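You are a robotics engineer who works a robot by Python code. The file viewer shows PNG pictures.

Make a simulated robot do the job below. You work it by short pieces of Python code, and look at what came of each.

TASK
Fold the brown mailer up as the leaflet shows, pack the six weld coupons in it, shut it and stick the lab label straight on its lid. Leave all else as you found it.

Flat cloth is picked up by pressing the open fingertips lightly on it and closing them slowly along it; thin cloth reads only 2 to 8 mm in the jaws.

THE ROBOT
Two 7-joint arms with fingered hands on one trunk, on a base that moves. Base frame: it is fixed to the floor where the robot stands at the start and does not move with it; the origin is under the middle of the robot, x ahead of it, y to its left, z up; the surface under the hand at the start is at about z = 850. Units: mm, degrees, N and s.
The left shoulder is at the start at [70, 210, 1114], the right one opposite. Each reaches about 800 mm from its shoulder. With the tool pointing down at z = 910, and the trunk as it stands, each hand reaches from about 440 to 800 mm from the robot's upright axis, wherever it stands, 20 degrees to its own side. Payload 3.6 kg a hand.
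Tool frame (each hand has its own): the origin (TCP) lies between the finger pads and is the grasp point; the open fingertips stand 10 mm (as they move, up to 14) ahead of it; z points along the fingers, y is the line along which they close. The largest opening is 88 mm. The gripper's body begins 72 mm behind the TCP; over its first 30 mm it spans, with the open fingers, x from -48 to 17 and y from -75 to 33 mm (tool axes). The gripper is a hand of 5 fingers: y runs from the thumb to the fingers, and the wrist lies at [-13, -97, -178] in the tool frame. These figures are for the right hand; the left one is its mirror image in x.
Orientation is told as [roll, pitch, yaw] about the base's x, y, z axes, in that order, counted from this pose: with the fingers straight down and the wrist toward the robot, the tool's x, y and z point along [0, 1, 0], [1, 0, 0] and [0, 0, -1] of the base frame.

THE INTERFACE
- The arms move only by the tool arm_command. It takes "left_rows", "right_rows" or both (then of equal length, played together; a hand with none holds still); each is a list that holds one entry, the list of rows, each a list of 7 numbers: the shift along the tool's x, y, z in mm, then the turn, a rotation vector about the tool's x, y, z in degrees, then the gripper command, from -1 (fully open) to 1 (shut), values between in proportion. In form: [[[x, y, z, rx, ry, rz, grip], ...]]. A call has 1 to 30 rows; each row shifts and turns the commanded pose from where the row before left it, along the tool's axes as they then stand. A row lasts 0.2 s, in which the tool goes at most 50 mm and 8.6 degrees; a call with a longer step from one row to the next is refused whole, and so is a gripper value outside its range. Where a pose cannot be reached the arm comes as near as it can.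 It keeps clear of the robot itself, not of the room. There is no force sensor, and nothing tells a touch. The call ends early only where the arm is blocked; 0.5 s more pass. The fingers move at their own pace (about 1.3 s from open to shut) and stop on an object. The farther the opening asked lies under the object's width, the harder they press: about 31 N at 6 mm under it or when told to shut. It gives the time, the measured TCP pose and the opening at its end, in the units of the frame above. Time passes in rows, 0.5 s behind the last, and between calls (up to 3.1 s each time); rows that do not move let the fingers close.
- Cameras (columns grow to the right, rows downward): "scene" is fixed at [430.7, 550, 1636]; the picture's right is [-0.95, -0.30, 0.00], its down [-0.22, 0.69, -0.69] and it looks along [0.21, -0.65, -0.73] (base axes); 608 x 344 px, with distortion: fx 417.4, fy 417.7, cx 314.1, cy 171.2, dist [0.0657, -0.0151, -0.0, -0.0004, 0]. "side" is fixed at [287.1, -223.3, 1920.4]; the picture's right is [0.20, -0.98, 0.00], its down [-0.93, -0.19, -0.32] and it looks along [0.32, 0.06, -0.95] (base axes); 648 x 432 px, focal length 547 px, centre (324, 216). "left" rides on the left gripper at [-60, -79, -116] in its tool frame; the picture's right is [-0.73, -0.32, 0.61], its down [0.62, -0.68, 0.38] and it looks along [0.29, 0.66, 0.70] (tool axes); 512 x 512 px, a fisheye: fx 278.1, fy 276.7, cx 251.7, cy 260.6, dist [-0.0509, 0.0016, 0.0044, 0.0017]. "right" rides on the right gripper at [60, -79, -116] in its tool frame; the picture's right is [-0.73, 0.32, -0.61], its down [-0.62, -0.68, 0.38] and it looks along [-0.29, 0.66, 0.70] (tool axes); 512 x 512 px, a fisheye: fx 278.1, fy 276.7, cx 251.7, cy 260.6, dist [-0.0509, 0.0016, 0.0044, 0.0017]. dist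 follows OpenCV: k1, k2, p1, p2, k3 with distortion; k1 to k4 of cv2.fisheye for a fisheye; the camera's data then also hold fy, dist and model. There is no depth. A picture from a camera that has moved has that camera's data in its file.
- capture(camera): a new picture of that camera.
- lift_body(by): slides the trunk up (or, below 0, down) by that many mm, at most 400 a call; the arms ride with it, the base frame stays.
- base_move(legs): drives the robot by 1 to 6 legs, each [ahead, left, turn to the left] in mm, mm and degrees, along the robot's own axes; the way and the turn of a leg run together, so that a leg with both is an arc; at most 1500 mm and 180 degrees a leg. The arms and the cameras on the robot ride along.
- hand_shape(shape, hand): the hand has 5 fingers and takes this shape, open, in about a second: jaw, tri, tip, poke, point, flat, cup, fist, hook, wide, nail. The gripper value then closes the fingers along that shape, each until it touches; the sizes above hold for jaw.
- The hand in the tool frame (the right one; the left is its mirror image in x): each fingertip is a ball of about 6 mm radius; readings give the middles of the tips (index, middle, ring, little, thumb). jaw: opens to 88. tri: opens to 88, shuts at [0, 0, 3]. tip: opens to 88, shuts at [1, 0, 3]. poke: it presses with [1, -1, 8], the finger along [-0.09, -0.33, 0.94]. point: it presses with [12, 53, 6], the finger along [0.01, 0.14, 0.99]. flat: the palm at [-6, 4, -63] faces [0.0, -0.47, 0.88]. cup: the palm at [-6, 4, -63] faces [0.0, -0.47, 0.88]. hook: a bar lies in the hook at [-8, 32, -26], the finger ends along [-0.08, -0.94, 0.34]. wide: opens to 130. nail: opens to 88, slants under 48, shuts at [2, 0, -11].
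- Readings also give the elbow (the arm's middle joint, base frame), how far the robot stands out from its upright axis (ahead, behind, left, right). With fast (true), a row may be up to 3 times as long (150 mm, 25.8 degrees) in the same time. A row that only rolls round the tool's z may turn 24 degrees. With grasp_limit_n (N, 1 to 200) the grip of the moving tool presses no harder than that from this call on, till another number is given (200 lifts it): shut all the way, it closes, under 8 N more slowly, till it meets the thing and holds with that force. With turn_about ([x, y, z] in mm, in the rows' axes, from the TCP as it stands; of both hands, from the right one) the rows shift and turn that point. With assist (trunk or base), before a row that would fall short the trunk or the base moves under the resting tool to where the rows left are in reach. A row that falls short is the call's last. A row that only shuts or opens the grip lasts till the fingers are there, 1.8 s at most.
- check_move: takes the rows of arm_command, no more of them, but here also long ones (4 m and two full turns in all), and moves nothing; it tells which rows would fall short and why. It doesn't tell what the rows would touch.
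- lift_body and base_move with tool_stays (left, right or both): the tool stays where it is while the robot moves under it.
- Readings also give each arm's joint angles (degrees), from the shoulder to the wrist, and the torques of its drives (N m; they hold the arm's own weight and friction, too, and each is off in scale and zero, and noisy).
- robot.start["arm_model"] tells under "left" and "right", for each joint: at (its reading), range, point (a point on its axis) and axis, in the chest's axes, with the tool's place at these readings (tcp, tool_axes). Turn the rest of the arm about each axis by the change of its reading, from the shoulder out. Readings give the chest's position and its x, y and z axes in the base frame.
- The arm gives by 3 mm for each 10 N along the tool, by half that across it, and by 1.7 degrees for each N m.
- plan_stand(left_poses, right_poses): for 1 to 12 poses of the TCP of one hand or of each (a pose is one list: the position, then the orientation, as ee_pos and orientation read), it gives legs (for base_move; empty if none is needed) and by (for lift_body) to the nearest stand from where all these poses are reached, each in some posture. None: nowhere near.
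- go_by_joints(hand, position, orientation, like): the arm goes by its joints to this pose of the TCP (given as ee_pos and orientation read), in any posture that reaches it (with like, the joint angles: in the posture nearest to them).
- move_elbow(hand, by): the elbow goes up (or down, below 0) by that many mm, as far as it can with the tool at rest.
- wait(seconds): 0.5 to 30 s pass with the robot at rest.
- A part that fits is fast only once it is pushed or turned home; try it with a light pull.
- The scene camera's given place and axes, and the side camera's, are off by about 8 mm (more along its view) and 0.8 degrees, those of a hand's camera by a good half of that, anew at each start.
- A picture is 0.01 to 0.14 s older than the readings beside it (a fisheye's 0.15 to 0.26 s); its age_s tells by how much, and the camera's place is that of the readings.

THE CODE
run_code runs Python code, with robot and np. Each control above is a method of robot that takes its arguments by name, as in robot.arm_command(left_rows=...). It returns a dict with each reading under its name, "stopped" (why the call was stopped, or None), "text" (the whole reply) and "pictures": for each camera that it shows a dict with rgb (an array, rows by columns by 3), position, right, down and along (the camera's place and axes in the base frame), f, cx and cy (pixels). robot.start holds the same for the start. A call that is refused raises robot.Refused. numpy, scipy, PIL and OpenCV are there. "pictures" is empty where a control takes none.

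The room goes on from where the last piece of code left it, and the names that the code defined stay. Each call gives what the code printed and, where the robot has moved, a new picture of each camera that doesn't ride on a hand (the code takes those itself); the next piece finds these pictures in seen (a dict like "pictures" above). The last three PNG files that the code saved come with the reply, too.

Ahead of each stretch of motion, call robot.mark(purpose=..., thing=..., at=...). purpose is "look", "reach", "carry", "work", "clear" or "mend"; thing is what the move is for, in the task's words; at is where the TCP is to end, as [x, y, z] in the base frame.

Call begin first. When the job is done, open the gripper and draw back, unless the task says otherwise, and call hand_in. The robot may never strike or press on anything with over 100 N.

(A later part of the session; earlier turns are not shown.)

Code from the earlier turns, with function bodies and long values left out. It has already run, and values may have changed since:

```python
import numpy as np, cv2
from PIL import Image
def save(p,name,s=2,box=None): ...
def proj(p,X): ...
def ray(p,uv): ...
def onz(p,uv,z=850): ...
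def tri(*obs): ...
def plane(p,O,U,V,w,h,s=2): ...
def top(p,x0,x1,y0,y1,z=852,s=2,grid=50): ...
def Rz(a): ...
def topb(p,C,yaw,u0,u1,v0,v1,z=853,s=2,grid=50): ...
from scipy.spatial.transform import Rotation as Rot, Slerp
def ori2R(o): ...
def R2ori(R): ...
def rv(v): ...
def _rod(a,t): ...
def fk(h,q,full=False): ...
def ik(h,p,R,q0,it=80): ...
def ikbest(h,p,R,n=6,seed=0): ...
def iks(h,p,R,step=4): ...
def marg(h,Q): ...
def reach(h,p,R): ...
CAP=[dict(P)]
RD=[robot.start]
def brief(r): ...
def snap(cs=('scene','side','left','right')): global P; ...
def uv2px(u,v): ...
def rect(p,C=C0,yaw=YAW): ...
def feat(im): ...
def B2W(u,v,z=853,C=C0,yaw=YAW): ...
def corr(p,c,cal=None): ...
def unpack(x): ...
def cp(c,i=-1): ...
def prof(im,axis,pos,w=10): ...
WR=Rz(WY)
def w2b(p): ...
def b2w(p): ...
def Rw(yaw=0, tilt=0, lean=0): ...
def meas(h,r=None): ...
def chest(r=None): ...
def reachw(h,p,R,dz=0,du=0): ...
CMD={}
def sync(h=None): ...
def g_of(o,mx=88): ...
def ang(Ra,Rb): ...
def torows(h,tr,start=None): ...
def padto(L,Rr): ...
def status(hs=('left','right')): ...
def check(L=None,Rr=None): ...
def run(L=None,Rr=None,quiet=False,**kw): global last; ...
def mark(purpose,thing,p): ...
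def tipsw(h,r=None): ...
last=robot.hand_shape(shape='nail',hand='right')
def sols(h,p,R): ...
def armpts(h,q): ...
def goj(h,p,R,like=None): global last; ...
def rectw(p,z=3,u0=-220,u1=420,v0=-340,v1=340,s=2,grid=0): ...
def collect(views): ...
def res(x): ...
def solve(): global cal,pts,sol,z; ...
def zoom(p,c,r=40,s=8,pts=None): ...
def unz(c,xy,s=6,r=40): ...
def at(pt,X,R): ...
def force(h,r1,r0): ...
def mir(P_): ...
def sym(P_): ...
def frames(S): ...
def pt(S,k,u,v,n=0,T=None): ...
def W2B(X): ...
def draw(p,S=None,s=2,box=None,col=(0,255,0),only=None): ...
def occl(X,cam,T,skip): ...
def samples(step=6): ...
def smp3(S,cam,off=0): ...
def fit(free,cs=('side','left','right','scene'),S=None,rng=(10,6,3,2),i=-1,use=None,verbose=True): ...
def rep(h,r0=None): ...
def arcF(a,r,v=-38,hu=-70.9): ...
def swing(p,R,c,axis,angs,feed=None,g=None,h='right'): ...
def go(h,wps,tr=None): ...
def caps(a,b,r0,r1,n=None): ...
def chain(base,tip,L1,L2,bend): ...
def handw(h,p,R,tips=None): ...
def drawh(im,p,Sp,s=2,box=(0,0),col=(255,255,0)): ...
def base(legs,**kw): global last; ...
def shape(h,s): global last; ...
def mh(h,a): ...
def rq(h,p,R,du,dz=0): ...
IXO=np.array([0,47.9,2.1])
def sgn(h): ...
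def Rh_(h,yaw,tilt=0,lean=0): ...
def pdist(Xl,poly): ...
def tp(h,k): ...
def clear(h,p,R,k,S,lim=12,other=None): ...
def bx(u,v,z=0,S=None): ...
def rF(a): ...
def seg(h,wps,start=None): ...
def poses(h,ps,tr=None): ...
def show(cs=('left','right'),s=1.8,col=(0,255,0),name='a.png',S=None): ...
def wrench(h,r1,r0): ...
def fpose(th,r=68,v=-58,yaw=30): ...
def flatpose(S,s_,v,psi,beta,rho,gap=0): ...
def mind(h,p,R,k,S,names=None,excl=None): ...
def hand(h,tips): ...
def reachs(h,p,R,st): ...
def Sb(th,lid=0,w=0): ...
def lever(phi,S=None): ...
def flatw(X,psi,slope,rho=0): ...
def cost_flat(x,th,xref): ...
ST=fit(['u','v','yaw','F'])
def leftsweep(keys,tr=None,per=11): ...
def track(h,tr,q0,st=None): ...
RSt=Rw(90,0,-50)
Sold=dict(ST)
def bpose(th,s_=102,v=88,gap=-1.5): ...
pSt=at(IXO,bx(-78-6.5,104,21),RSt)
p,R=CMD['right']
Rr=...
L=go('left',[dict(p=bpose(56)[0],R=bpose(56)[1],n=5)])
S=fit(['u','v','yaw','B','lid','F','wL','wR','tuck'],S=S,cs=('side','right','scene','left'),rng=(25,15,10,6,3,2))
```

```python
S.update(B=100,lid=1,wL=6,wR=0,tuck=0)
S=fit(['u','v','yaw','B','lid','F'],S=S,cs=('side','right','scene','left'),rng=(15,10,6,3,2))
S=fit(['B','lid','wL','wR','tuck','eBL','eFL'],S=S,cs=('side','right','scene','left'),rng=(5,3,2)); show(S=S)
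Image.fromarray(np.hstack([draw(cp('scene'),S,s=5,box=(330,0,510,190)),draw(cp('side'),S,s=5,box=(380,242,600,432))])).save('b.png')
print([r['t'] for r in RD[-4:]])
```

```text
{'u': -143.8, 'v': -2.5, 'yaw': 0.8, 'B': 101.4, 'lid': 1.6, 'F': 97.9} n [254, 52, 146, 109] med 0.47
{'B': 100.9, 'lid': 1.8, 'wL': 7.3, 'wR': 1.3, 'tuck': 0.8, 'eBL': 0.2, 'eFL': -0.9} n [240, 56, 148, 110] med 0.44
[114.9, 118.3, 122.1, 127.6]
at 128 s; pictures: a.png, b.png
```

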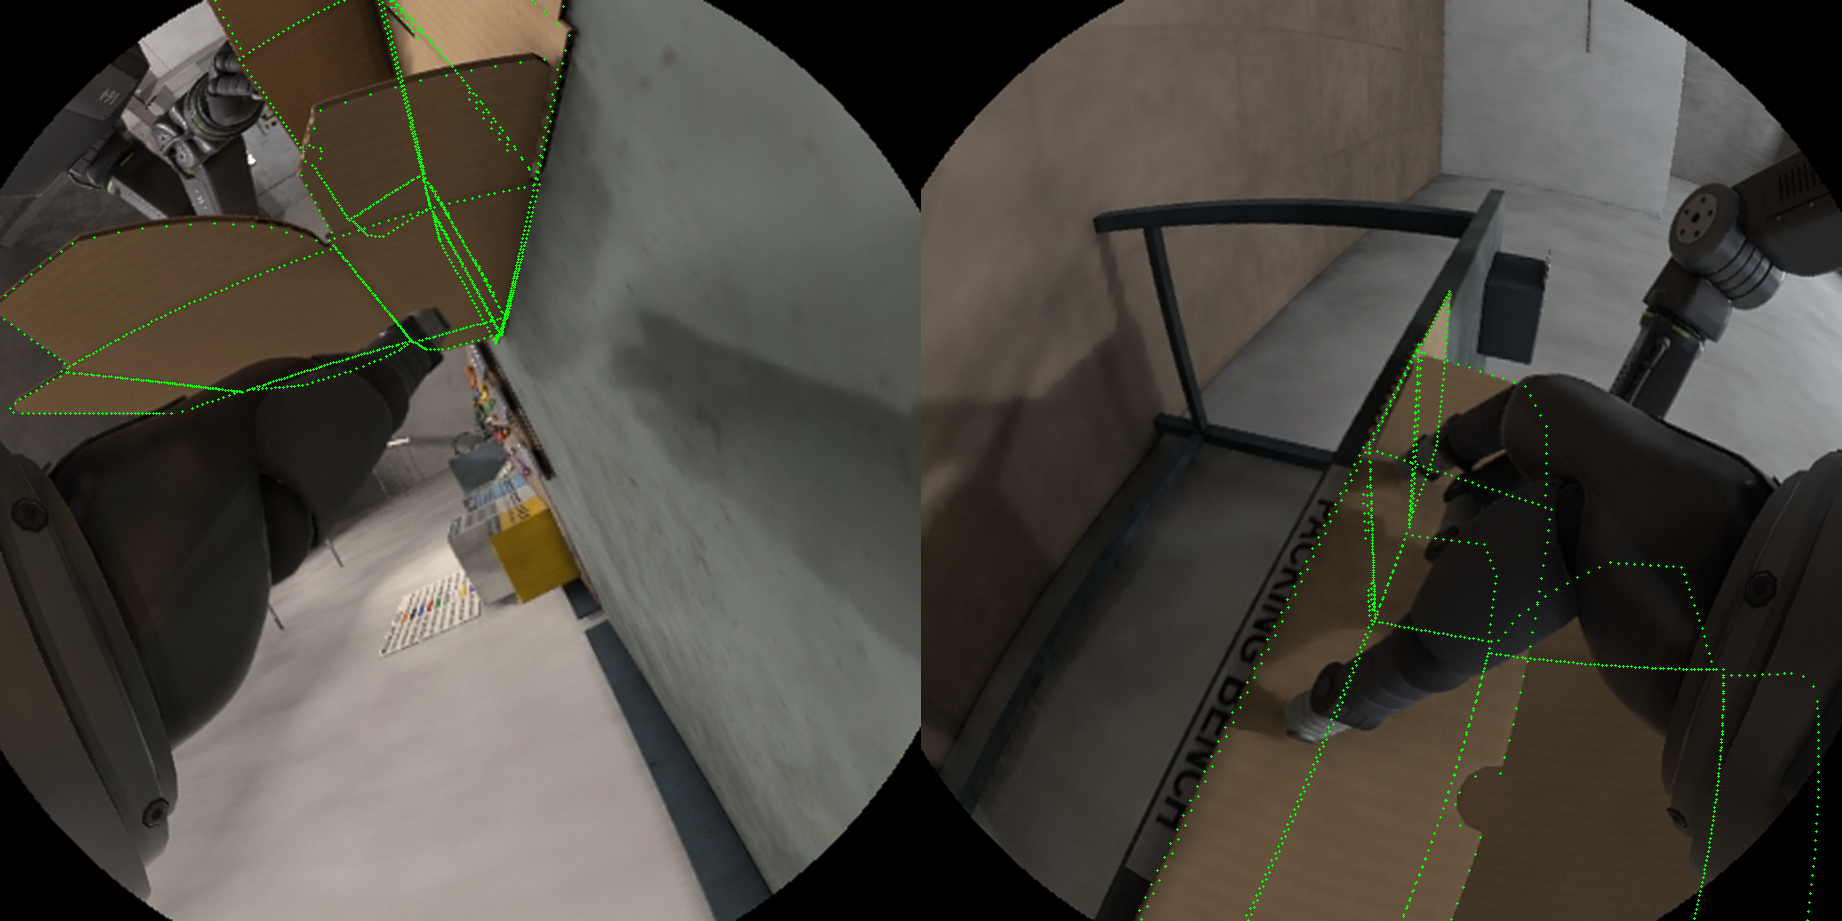

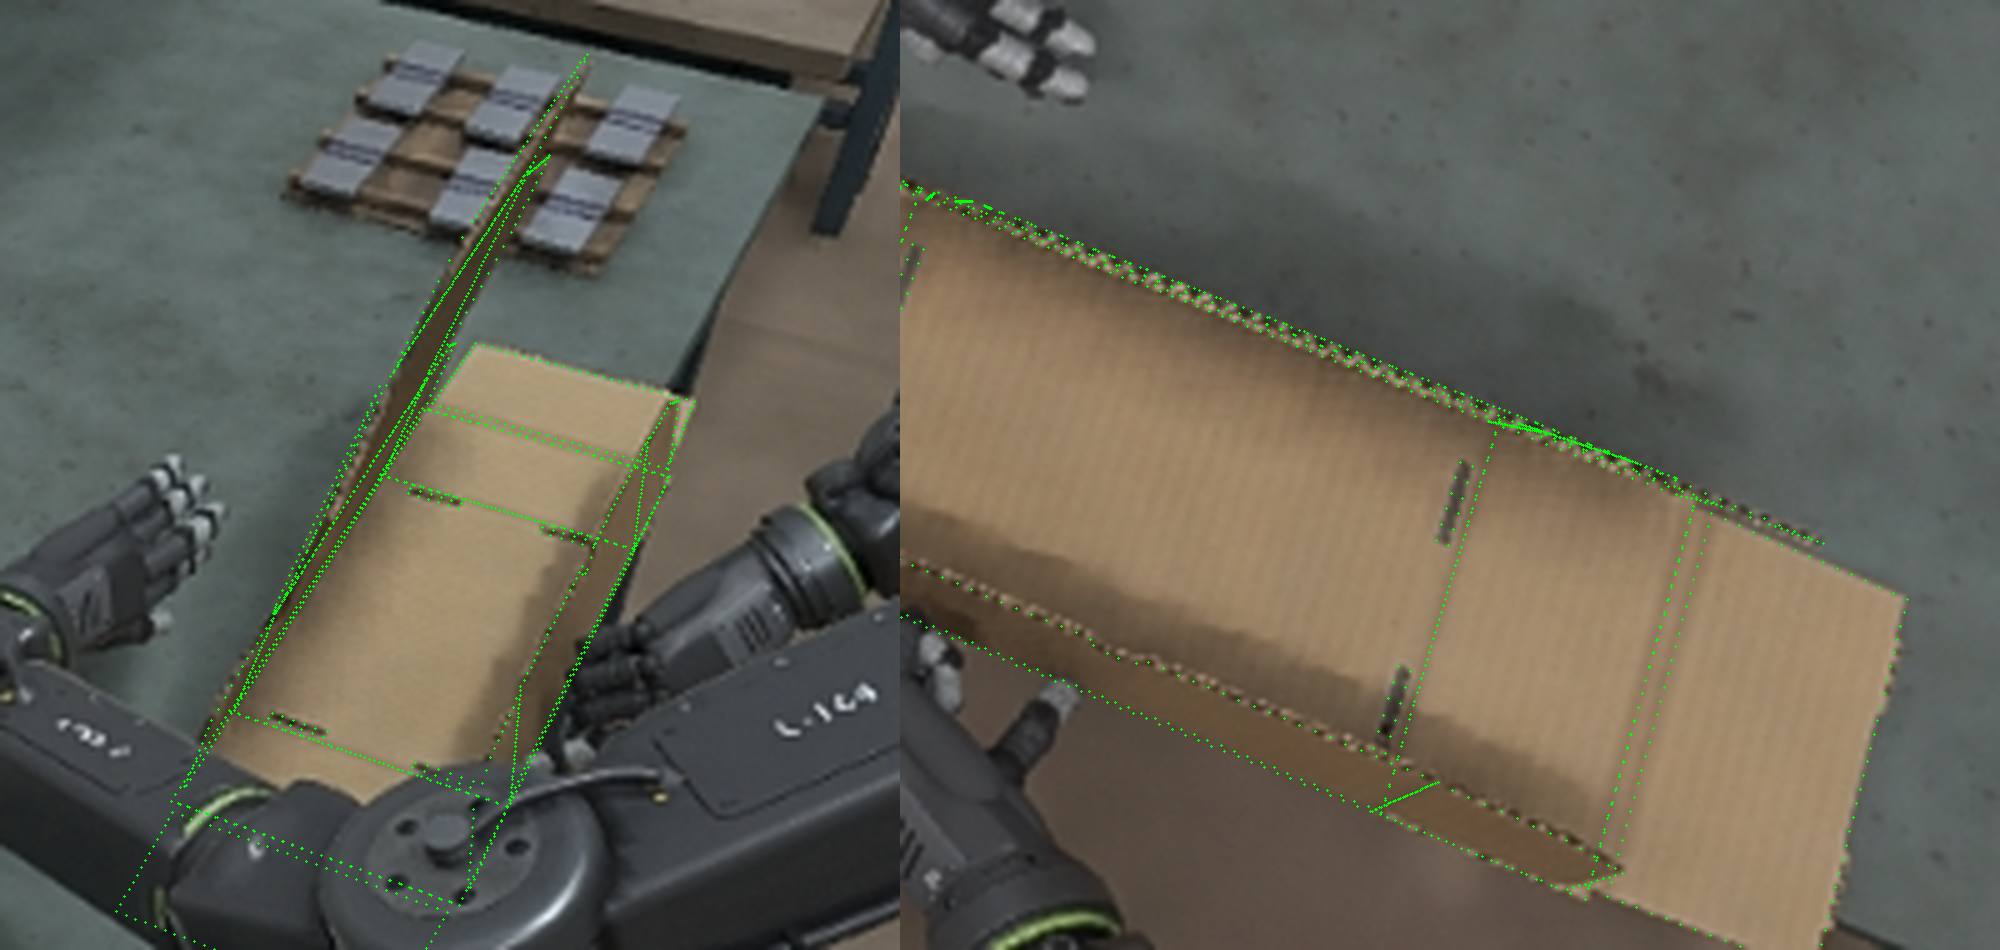

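```python
ST=dict(S); ST.update(eBL=0,eFL=0,wR=0,tuck=0)
def Se(k,phi,S=None):
    S=dict(S or ST); S[k]=phi; w=k[1]
    if S[w]>91.5 and phi>2:
        S[w]=min(S[w],90+np.degrees(0.9/(68*np.sin(np.radians(min(phi,90))))))
    return S
def earpose(h,k,phi,yaw,tilt,r=58,z=46,gap=0,S=None):
    S=Se(k,phi,S); sg=1 if k[2]=='L' else -1; su=1 if k[1]=='B' else -1
    X=pt(S,k,su*(76.8+z),sg*(115.1+r),-1.25-6.3-gap); R=Rh_(h,yaw,tilt); return at(IXO,X,R),R
SQ=(-20,-52,24.3,0)
for k,yaws in (('eBL',(75,85,90)),('eFL',(50,65,80))):
  for yaw in yaws:
   for tilt in (12,22):
    o=[]
    for phi in (0,20,45,70,95,120):
        p,R=earpose('left',k,phi,yaw,tilt); S=Se(k,phi)
        if k=='eFL': S=Se('eBL',90,S)
        d=mind('left',p,R,'nail88',S,None,(p+R@IXO,14)); j=min(d,key=d.get); o.append((phi,j,int(d[j]),reachs('left',p,R,SQ)[0]))
    print(k,yaw,tilt,o)
```

```text
eBL 75 12 [(0, 'eBL', 0, 36), (20, 'eBL', -3, 37), (45, 'eBL', -4, 40), (70, 'eBL', -4, 43), (95, 'eBL', -3, 45), (120, 'eBL', -1, 46)]
eBL 75 22 [(0, 'eBL', 0, 34), (20, 'eBL', -3, 36), (45, 'eBL', -3, 40), (70, 'eBL', -1, 44), (95, 'eBL', 0, 47), (120, 'sL', 0, 49)]
eBL 85 12 [(0, 'eBL', 0, 25), (20, 'eBL', -4, 27), (45, 'eBL', -4, 31), (70, 'eBL', -3, 34), (95, 'eBL', -2, 37), (120, 'eBL', 0, 39)]
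eBL 85 22 [(0, 'eBL', 0, 19), (20, 'eBL', -3, 22), (45, 'eBL', -2, 27), (70, 'eBL', -1, 32), (95, 'iL', 0, 36), (120, 'sL', 0, 38)]
eBL 90 12 [(0, 'eBL', 0, 19), (20, 'eBL', -4, 21), (45, 'eBL', -4, 26), (70, 'eBL', -3, 30), (95, 'eBL', -2, 33), (120, 'wL', 0, 34)]
eBL 90 22 [(0, 'eBL', 0, 11), (20, 'eBL', -3, 14), (45, 'eBL', -2, 21), (70, 'eBL', 0, 26), (95, 'iL', 0, 30), (120, 'wL', 0, 32)]
eFL 50 12 [(0, 'eFL', 3, 13), (20, 'eFL', 0, 16), (45, 'eFL', -1, 20), (70, 'eFL', -3, 22), (95, 'eFL', -4, 22), (120, 'eFL', -4, 21)]
eFL 50 22 [(0, 'eFL', 5, 16), (20, 'eFL', 3, 19), (45, 'eFL', 1, 22), (70, 'eFL', 0, 24), (95, 'eFL', -2, 24), (120, 'eFL', -3, 22)]
eFL 65 12 [(0, 'eFL', 4, 23), (20, 'eFL', 1, 26), (45, 'eFL', 0, 29), (70, 'eFL', -2, 32), (95, 'eFL', -4, 32), (120, 'eFL', -4, 30)]
eFL 65 22 [(0, 'eFL', 6, 26), (20, 'eFL', 3, 29), (45, 'iL', 1, 33), (70, 'iL', 0, 35), (95, 'eFL', -1, 34), (120, 'eFL', -3, 32)]
eFL 80 12 [(0, 'eFL', 5, 33), (20, 'eFL', 2, 36), (45, 'eFL', 0, 40), (70, 'eFL', -1, 42), (95, 'eFL', -3, 43), (120, 'eFL', -4, 41)]
eFL 80 22 [(0, 'eFL', 5, 38), (20, 'iL', 2, 41), (45, 'iL', 0, 41), (70, 'iL', 0, 43), (95, 'eFL', 0, 45), (120, 'eFL', -2, 45)]
at 128 s; pictures: none, as the robot has not moved
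```

```python
LF=np.array([b2w(x) for x in ([874.5,188.4,852.5],[767.1,-216.4,860.7],[915.7,-252.4,1119.2],[1015.6,151.4,1116.4])]); print(LF.round())
def leafd(H):
    O=LF[1]; e1=(LF[0]-O)/np.linalg.norm(LF[0]-O); e2=LF[2]-O; e2-=e1*(e2@e1); e2/=np.linalg.norm(e2); n=np.cross(e1,e2)
    Xl=(H[:,:3]-O)@np.stack([e1,e2,n],1); return (pdist(Xl,[(-10,-10),(430,-10),(430,310),(-10,310)])-H[:,3]).min()
def jpath(h,qa,qb,k,S=None):
    c,A=chest(); o=[]
    for t in np.linspace(0,1,9):
        p,R=fk(h,np.array(qa)+(np.array(qb)-qa)*t); p=b2w(c+A@p); R=WR.T@A@R; d=mind(h,p,R,k,S or ST); j=min(d,key=d.get); o.append((j,int(d[j]),int(leafd(handw(h,p,R,tp(h,k))))))
    print(o)
def near(h,p,R,q):
    Q=sols(h,p,R); Q=Q[marg(h,Q)>5]; return Q[np.abs(Q-q).sum(1).argmin()]
p,R=CMD['left']
pa,Ra=np.array([0,290,150.]),rv([0,35,0])@R
L=go('left',[dict(p=p+[0,70,15],n=2),dict(p=pa,R=Ra,n=4)])
print([clear('left',x[0],x[1],'flat',ST,lim=15) for x in L]); o=track('left',L,last['left_joint angles']); print(o[-1])
pb,Rb_=earpose('left','eBL',0,85,18,z=52,gap=22); pb=pb+[0,45,60]; print(pb)
qb=near('left',pb,Rb_,[70,60,-100,80,130,-50,-40]); print(qb.round()); jpath('left',o[-1][0],qb,'flat')
RH=Rw(72,0); pH=at(IXO,bx(-8,30,2.5+6-5),RH); p,R=CMD['right']
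Rr=go('right',[dict(p=p+[-25,0,10],n=1),dict(p=[-255,25,112],R=Rw(80,0,-25),n=3),dict(p=pH+[-20,0,105],R=RH,n=4),dict(p=pH+[0,0,40],n=2),dict(p=pH,n=3)])
print([clear('right',x[0],x[1],'nail88',ST,lim=15) for x in Rr]); check(L,Rr)
```

```text
[[174. 660.   2.]
 [148. 242.  10.]
 [301. 236. 269.]
 [320. 651. 266.]]
[{}, {}, {}, {}, {}, {}, {}]
([81, 80, -104, 59, -3, 86, 29], -5, 7)
[-54.4391262  262.98398184 105.09228814]
[ 79.  90. -98.  88. 150. -58. -91.]
[('wL', 88, 209), ('table', 136, 196), ('table', 142, 166), ('table', 143, 116), ('table', 137, 72), ('table', 133, 48), ('table', 103, 61), ('table', 97, 112), ('wL', 47, 196)]
[{}, {}, {}, {}, {}, {}, {}, {}, {}, {'F': (8, (0, -50, 2))}, {}, {}, {'floor': (7, (0, -50, 2)), 'table': 10}, {'floor': (-6, (0, -50, 2)), 'table': -4}]
left hand would fall short: row 6, 7 (row 6: joint 6 at its end (1 is at the shoulder); short by 5.0 mm and 2.0 degrees; no clear posture reaches the last pose from here; it does with the base 71.0 mm ahead and 71.0 to the left; it does with the tool turned by [10.0, -5.0, 9.0] degrees about the base axes; with assist the robot looks for a place from which the rows are in reach)
left fingertips at the last pose, as now bent (base frame): [[568.0, -169.0, 1041.0], [574.0, -183.0, 1057.0], [592.0, -183.0, 1064.0], [613.0, -169.0, 1078.0], [567.0, -127.0, 1026.0]]
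right fingertips at the last pose, as now bent (base frame): [[430.0, -367.0, 855.0], [411.0, -416.0, 897.0], [422.0, -425.0, 904.0], [429.0, -431.0, 909.0], [382.0, -453.0, 857.0]]
at 128 s; pictures: scene, side
```

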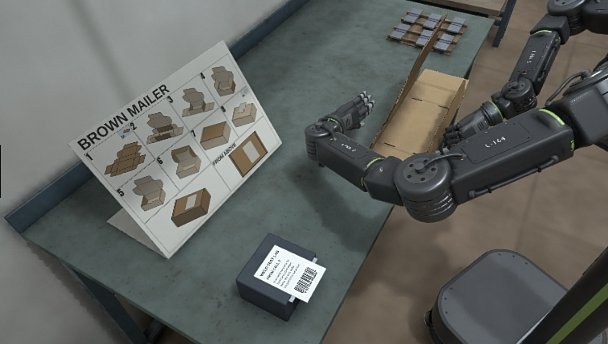

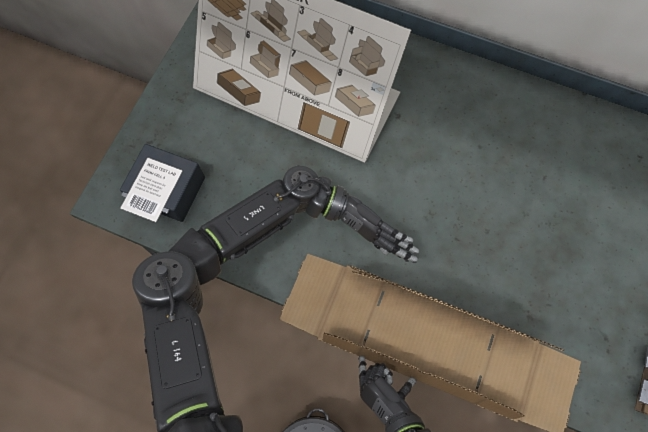

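```python
p,R=CMD['left']
Rmid=R@Rot.from_rotvec(0.5*Rot.from_matrix(R.T@Rb_).as_rotvec()).as_matrix()
L=go('left',[dict(p=[10,225,105],R=Rmid,n=5),dict(p=pb+[10,0,-15],R=Rb_,n=5)])
print([clear('left',x[0],x[1],'flat',ST,lim=15) for x in L],[int(leafd(handw('left',x[0],x[1],tp('left','flat')))) for x in L])
def earsweep(h,k,phis,tr=None,yaw=None):
    yaw=yaw or (82 if k[1]=='B' else 75)
    return poses(h,[earpose(h,k,a,yaw,18,z=52) for a in phis],tr)
p1,R1=earpose('left','eBL',0,82,18,z=52,gap=10)
L2=earsweep('left','eBL',(5,20,38,56,74,90,102,112),go('left',[dict(p=p1+[5,15,10],R=R1,n=2),dict(p=p1,n=1)],L))
o=track('left',L2,last['left_joint angles']); print(o[::3]); check(L2,Rr)
```

```text
[{}, {}, {}, {}, {}, {}, {}, {}, {}, {}] [157, 172, 182, 191, 198, 196, 192, 188, 183, 179]
[([37, 69, -53, 75, -19, 54, 10], 27, 7), ([51, 80, -71, 80, -16, 52, 33], 28, 8), ([71, 85, -92, 83, -20, 53, 60], 27, 8), ([88, 87, -110, 84, -27, 57, 85], 23, 8), ([77, 86, -107, 93, -24, 42, 83], 39, 3), ([78, 91, -110, 103, -26, 36, 84], 37, 4), ([83, 90, -116, 112, -33, 27, 92], 31, 2)]
every row is in reach
left fingertips at the last pose, as now bent (base frame): [[459.0, -325.0, 931.0], [477.0, -337.0, 933.0], [495.0, -329.0, 932.0], [515.0, -309.0, 940.0], [436.0, -287.0, 942.0]]
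right fingertips at the last pose, as now bent (base frame): [[430.0, -367.0, 855.0], [411.0, -416.0, 897.0], [422.0, -425.0, 904.0], [429.0, -431.0, 909.0], [382.0, -453.0, 857.0]]
at 128 s; pictures: scene, side
```

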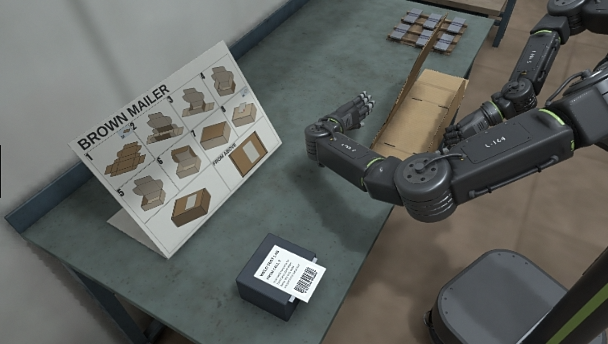

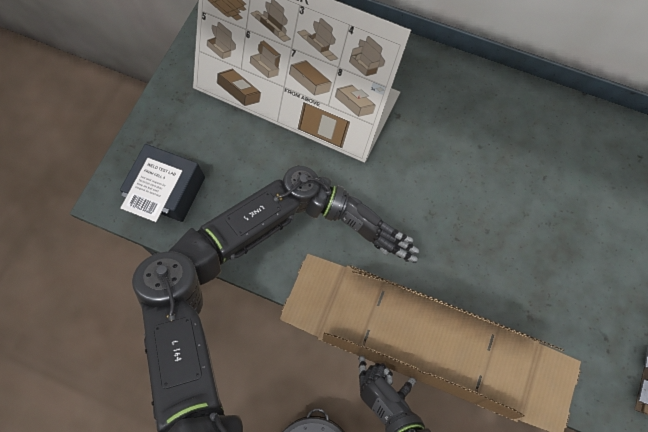

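```python
mark('reach','left back ear of the mailer',p1)
run(L,Rr); shape('left','nail')
snap(); S=fit(['u','v','yaw','B','F','lid'],rng=(10,6,3,2)); ST=fit(['B','lid','wL','wR','eBL','eFL','F'],S=S,rng=(4,3,2)); show()
```

```text
left p [-46.4 264.3  91.6] err [-1.9  1.3  1.5] rot err [-0.2 -0.   0. ] open 0.0 q [39, 88, -58, 85, -30, 58, 87]
right p [-167.8  -19.7    7.8] err [-0.7 -1.5  2.2] rot err [-0.1 -0.3 -0.1] open 82.2 q [83, 9, -111, 83, 107, -34, -34]
left nail [[0.0, 49.6, 1.2], [6.9, -2.9, -35.2], [20.9, -5.4, -41.4], [30.2, -6.8, -45.9], [-8.5, -43.7, 2.8]] 77.9
{'u': -143.7, 'v': -2.3, 'yaw': 0.9, 'B': 100.6, 'F': 98.9, 'lid': 4.2} n [213, 146, 157, 115] med 0.48
{'B': 101.0, 'lid': 3.8, 'wL': 6.8, 'wR': -0.9, 'eBL': 0.3, 'eFL': -0.2, 'F': 98.8} n [212, 142, 160, 117] med 0.42
at 132 s; pictures: scene, side, a.png
```

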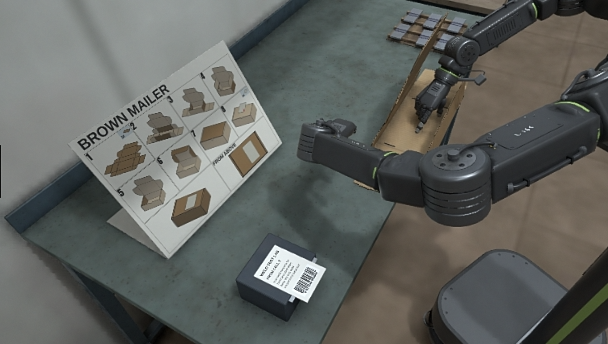

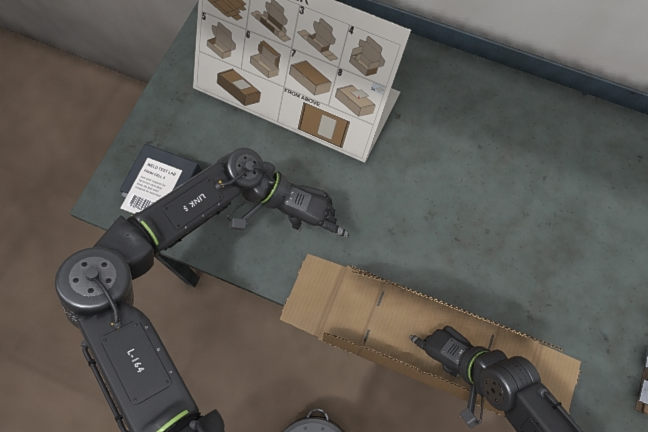

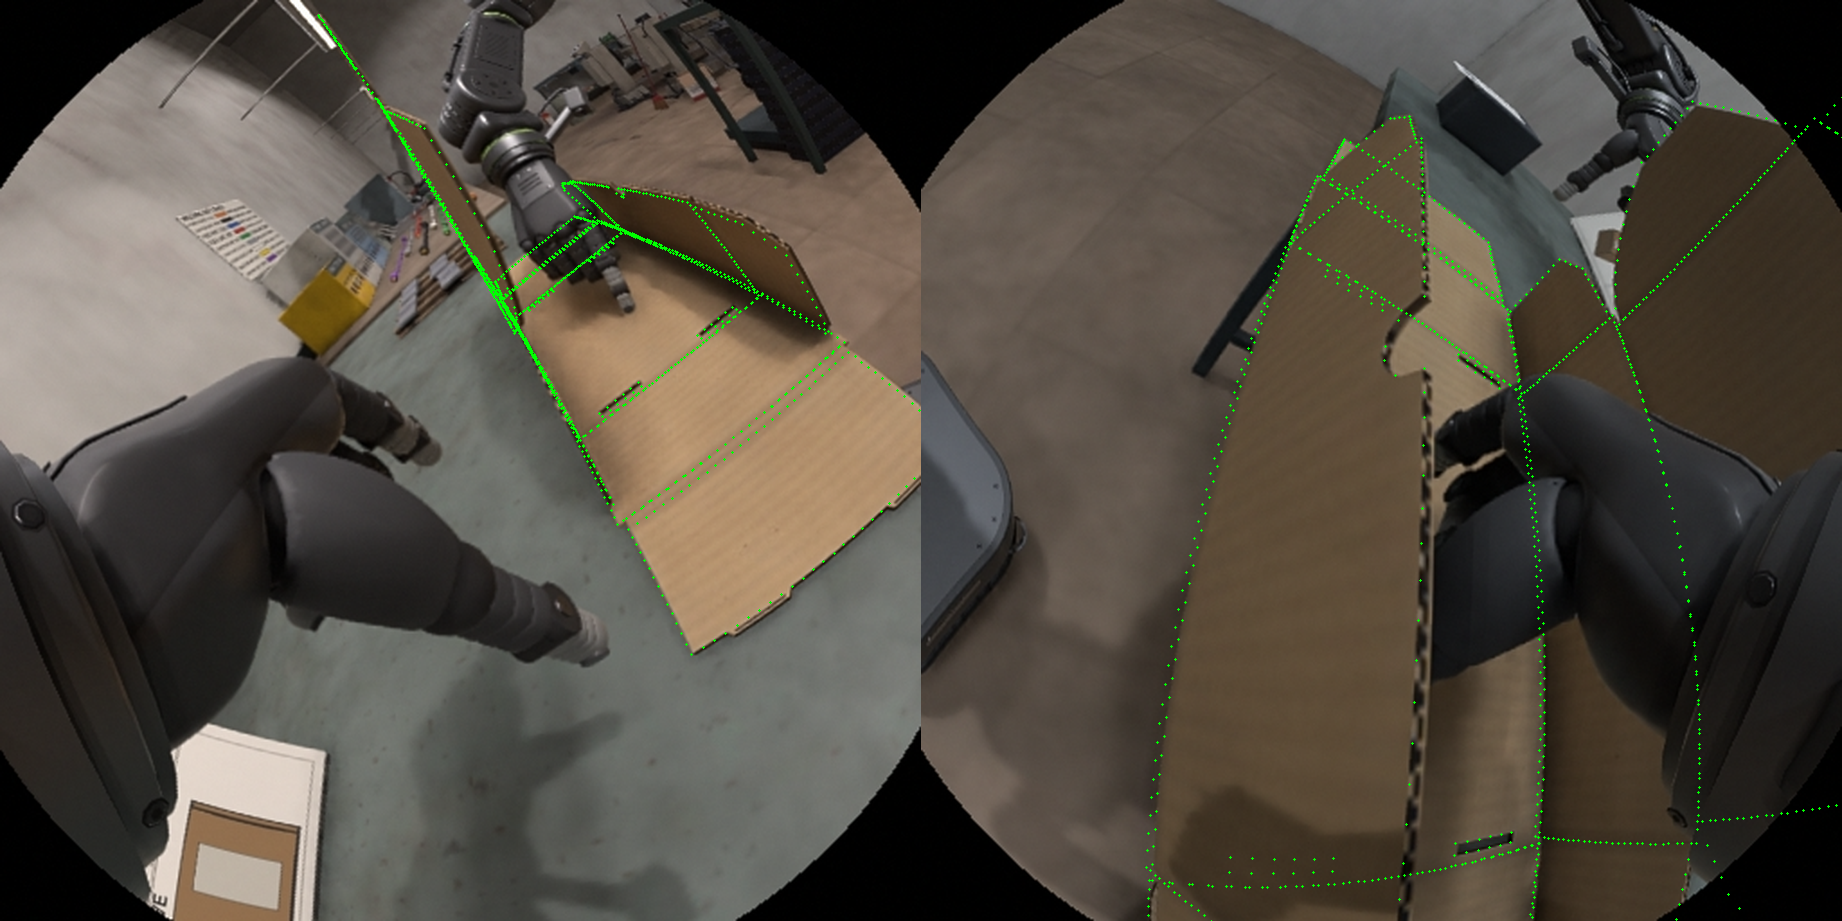

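```python
p1,R1=earpose('left','eBL',0,82,18,z=52,gap=10)
L=earsweep('left','eBL',(5,20,38,56,74,90,102,112,112),go('left',[dict(p=p1+[5,15,10],R=R1,n=2),dict(p=p1,n=1)]))
mark('work','left back ear of the mailer',L[-1][0])
run(L,go('right',[dict(p=CMD['right'][0]+[0,0,-1.5],n=2)]),quiet=True)
snap()
pe,Re=earpose('left','eBL',80,78,18,z=52,gap=25)
run(go('left',[dict(p=pe,R=Re,n=3)]))
snap()
for i_,a0 in ((len(CAP)-2,112),(-1,75),(-1,90)):
    S=Se('eBL',a0); S=fit(['u','v','yaw','B','lid','eBL'],S=S,rng=(15,10,6,3,2),i=i_)
show(S=S)
```

```text
left p [-131.8  202.4   40.6] err [-0.7  2.   0.9] rot err [ 0.2  0.  -0.2] open 75.3 q [29, 95, -65, 112, -20, 27, 80]
right p [-168.3  -17.4   10.7] err [-1.2  0.8  6.6] rot err [ 0.7 -0.4  0. ] open 74.2 q [83, 9, -110, 83, 107, -34, -35]
{'u': -147.8, 'v': -7.4, 'yaw': 1.9, 'B': 88.5, 'lid': 5.8, 'eBL': 95.0} n [22, 33, 21, 41] med 0.53
{'u': -136.2, 'v': -9.1, 'yaw': -2.8, 'B': 90.0, 'lid': 7.4, 'eBL': 189.5} n [27, 30, 18, 23] med 0.74
{'u': -138.1, 'v': -7.9, 'yaw': -2.4, 'B': 89.4, 'lid': 7.7, 'eBL': 88.0} n [34, 26, 21, 26] med 0.7
at 138 s; pictures: scene, side, a.png
```

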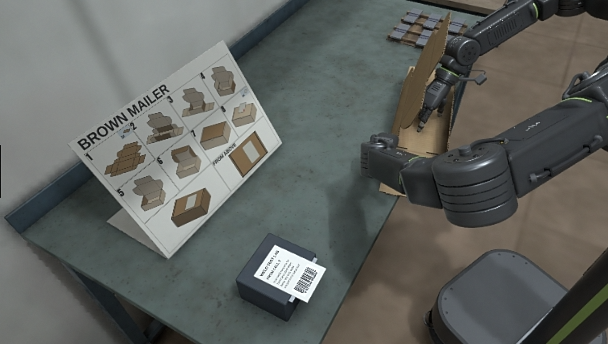

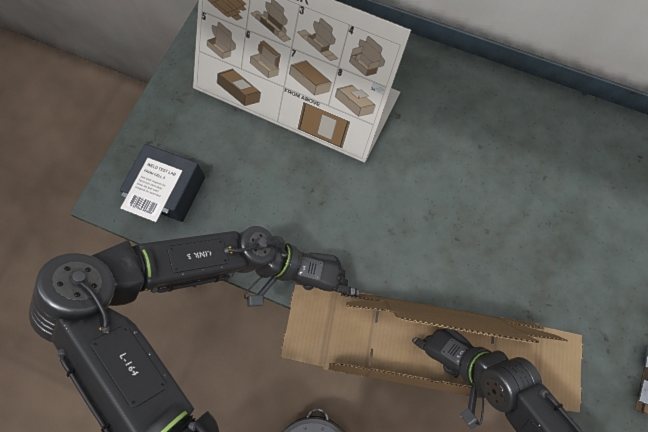

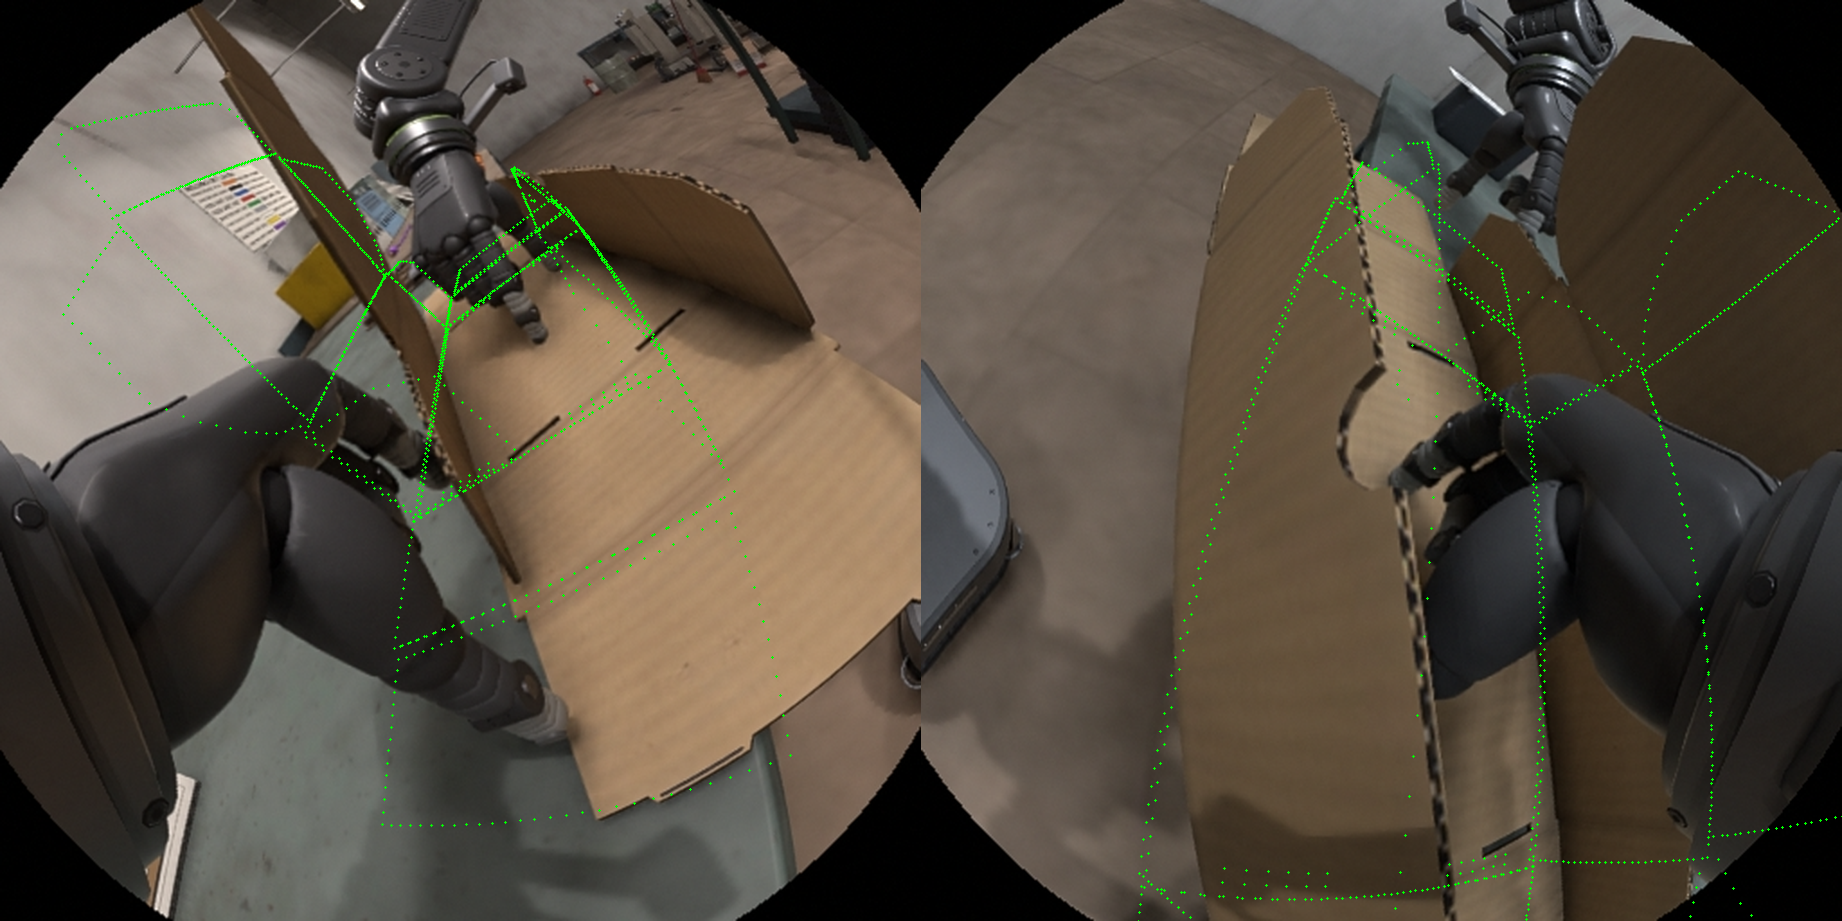

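```python
def search(S0,grid,free,i=-1,cs=('side','left','right','scene'),rng=(12,6,3)):
    import io,contextlib; best=[]
    for g in grid:
        S=dict(S0); S.update(g); b=io.StringIO()
        with contextlib.redirect_stdout(b): S=fit(free,S=S,rng=rng,i=i,cs=cs)
        txt=b.getvalue(); n=sum(eval(txt[txt.index('n [')+2:txt.index('] med')+1])); best.append((n,txt.strip(),S))
    best.sort(key=lambda x:-x[0]); print(best[0][1]); return best[0][2]
S=search(ST,[dict(u=u,v=0,yaw=y) for u in (-150,-160,-170) for y in (9,13)],['u','v','yaw','B','lid'],cs=('side',))
S=fit(['u','v','yaw','z','pitch','roll','B','lid','F','eBL','sL'],S=S,rng=(10,6,3,2)); show(S=S)
i_=len(CAP)-2
Image.fromarray(np.hstack([draw(cp(c,i_),S,s=1.8,col=None) for c in ('left','right')])).save('b.png')
print(tipsw('left').round(0),tipsw('left',RD[i_]).round(0),force('left',RD[i_],RD[i_-1]),force('left',last,RD[i_-1]),force('right',last,RD[i_-1]))
```

```text
{'u': -150.7, 'v': -12.9, 'yaw': 12.9, 'B': 102.3, 'lid': 0.9} n [198] med 0.37
{'u': -150.9, 'v': -12.5, 'yaw': 12.8, 'z': 1.4, 'pitch': 0.9, 'roll': -0.2, 'B': 107.9, 'lid': -6.2, 'F': 95.6, 'eBL': 2.9, 'sL': 0.7} n [172, 150, 132, 122] med 0.49
[[-122.  163.   51.]
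 [-128.  218.   77.]
 [-115.  227.   82.]
 [-106.  231.   88.]
 [-142.  249.   24.]] [[-124.  102.   57.]
 [-127.  161.   81.]
 [-113.  169.   86.]
 [-105.  172.   92.]
 [-139.  191.   28.]] [ -8.4  -8.9 -13.1] [-1.  -2.  -2.4] [ 1.4 -2.6 -5.7]
at 138 s; pictures: a.png, b.png
```

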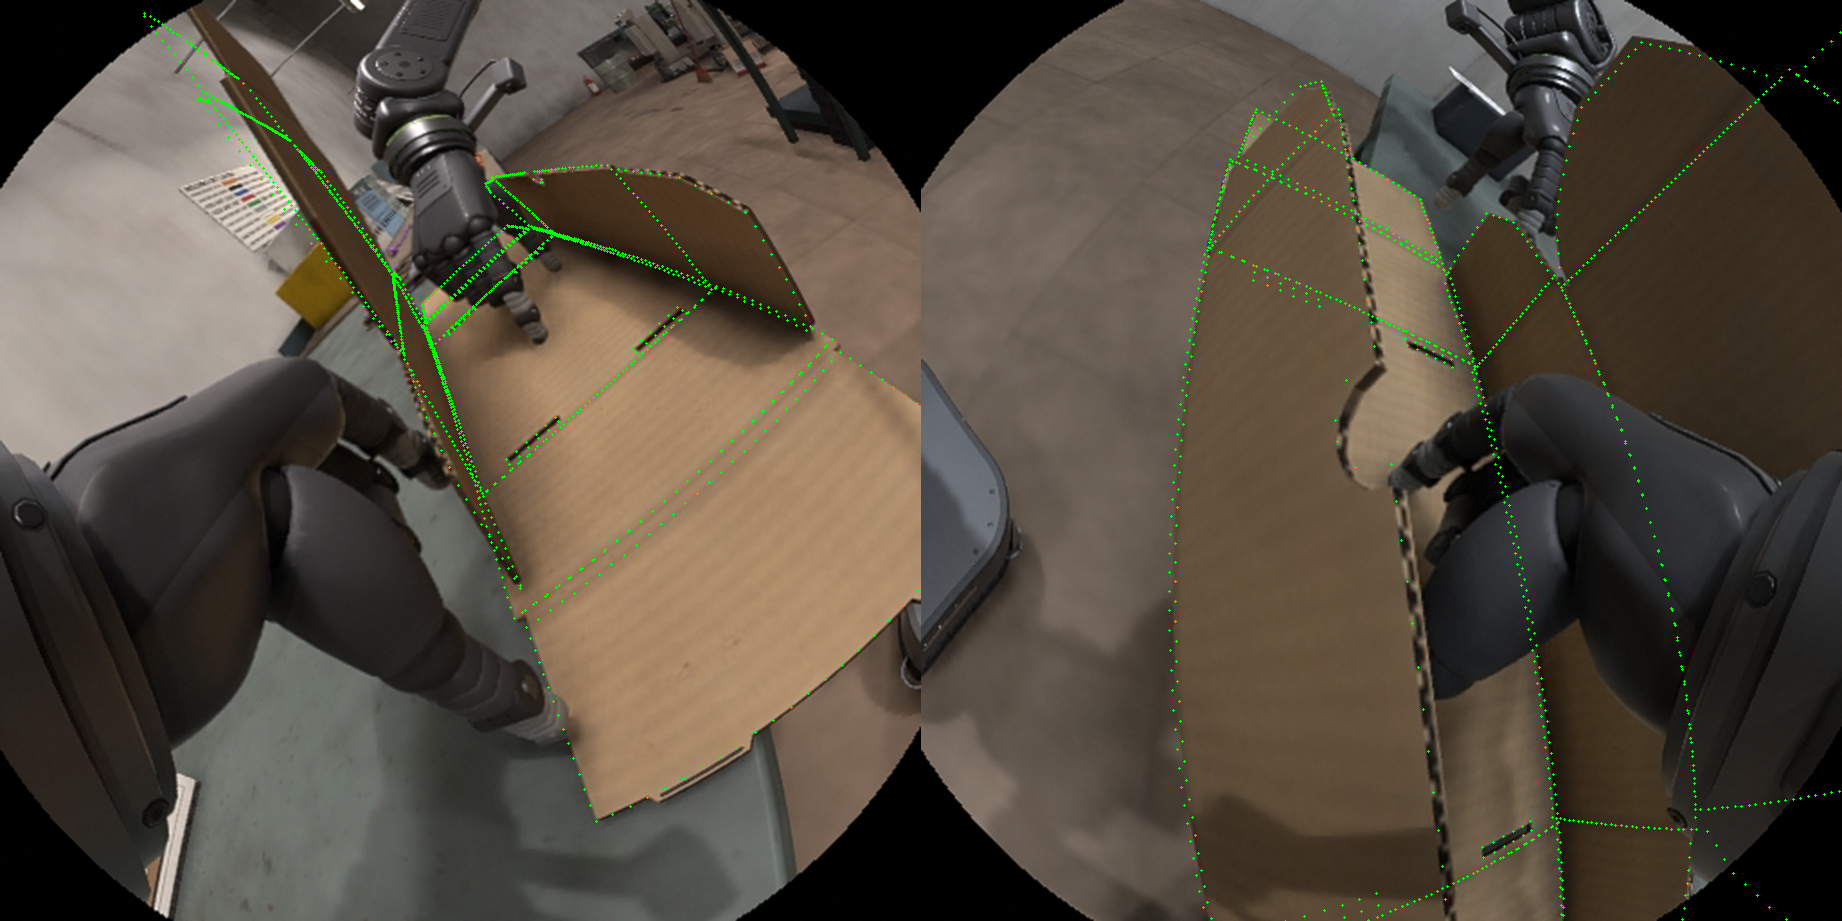

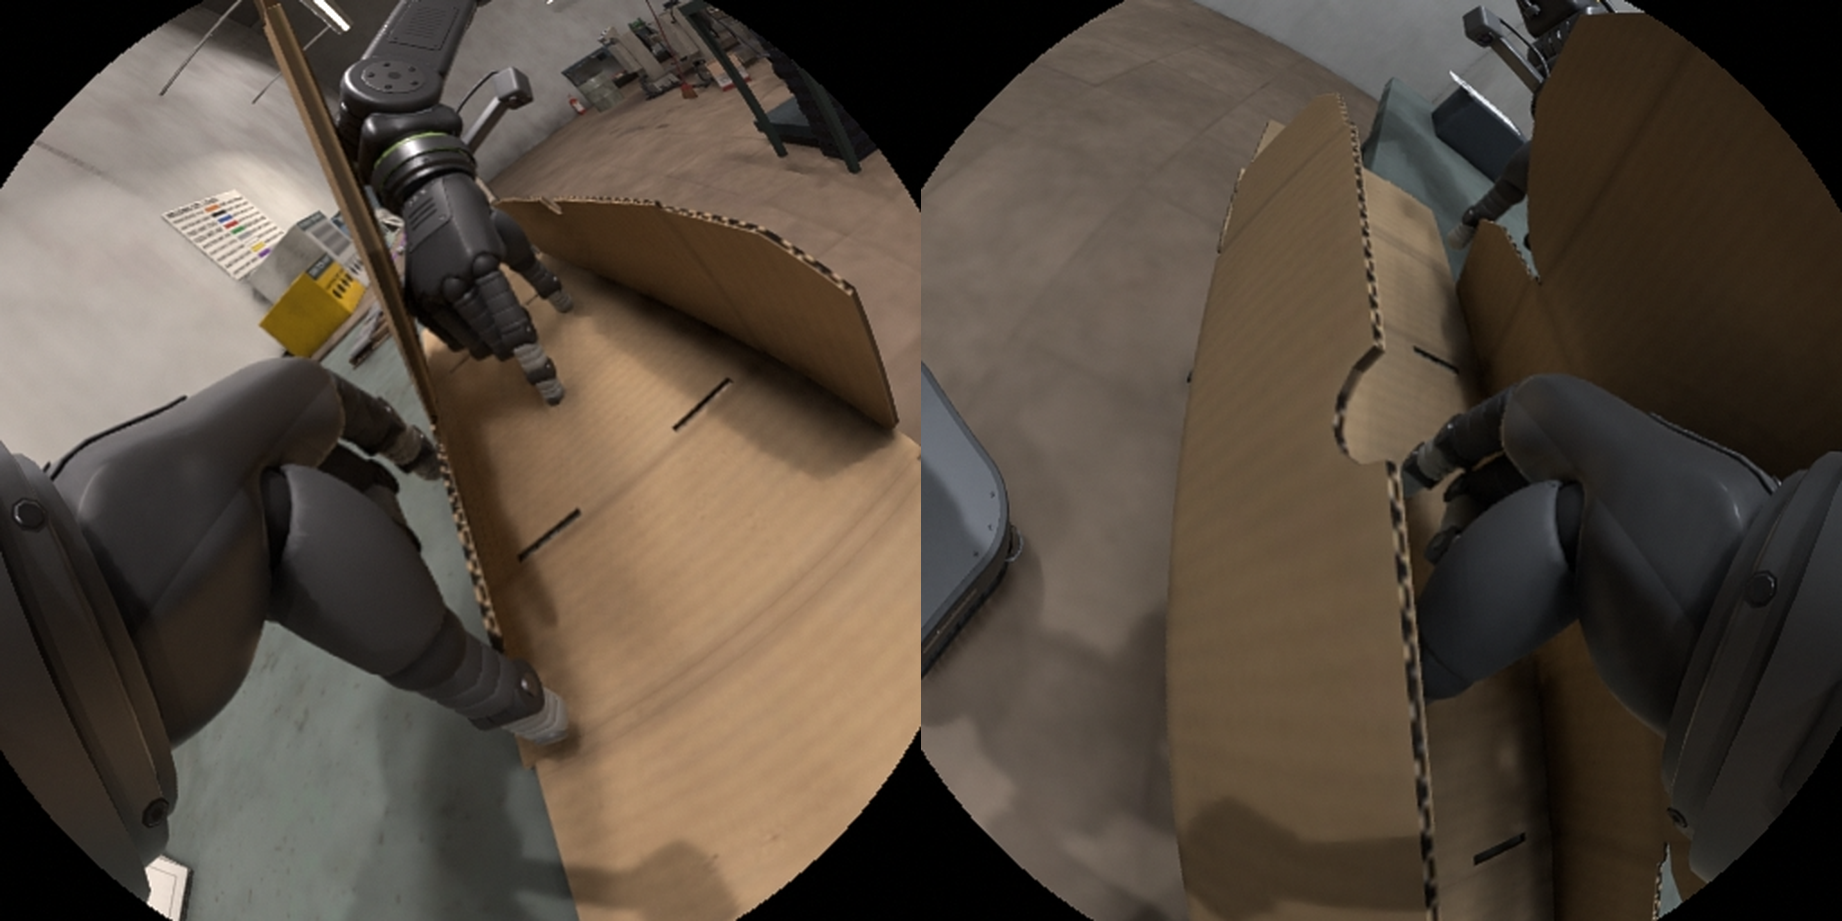

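```python
S.update(z=0,pitch=0,roll=0,sL=0,B=104,lid=2,eBL=2); ST=fit(['u','v','yaw','B','lid','F','eBL'],S=S,cs=('side','right','scene'),rng=(8,5,3,2))
mark('mend','brown mailer',[-200,290,90])
p,R=CMD['left']
L=go('left',[dict(p=p+[10,35,15],n=1),dict(p=[-150,290,85],R=Rh_('left',80,5),n=3)])
print([clear('left',x[0],x[1],'nail88',ST,lim=10) for x in L])
run(L,go('right',[dict(n=2),dict(p=CMD['right'][0]+[0,0,12],n=2)]))
base([[-8.7,-55.4,24.1]],tool_stays='both'); sync()
snap(); ST=fit(['u','v','yaw','B','lid','F','eBL','wL'],rng=(8,5,3,2)); show()
```

```text
{'u': -150.1, 'v': -12.9, 'yaw': 12.7, 'B': 104.5, 'lid': 3.3, 'F': 98.4, 'eBL': 4.6} n [184, 126, 173] med 0.38
[{}, {}, {}, {}]
left p [-150.2  287.9   86.6] err [-0.2 -2.1  1.6] rot err [-0.1  0.2 -0.3] open 81.3 q [29, 110, -63, 114, -29, 38, 90]
right p [-167.5  -19.6   17.5] err [-0.4 -1.4  1.4] rot err [-0.2 -0.  -0.1] open 82.1 q [84, 9, -111, 84, 107, -34, -33]
None chest [-639.     1.7  349. ] turn 24.48
left p [-153.4  291.1   85.2] err [-3.4  1.1  0.2] rot err [0.1 0.1 0.5] open 81.3 q [43, 62, -42, 91, -73, 74, 116]
right p [-167.6  -18.    18.5] err [-0.5  0.2  2.4] rot err [-0.1  0.1  0.3] open 82.1 q [97, 28, -128, 101, 90, -18, -1]
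{'u': -151.5, 'v': -13.4, 'yaw': 12.8, 'B': 100.0, 'lid': 8.5, 'F': 99.4, 'eBL': 2.2, 'wL': 2.1} n [190, 138, 129, 128] med 0.63
at 144 s; pictures: scene, side, a.png
```

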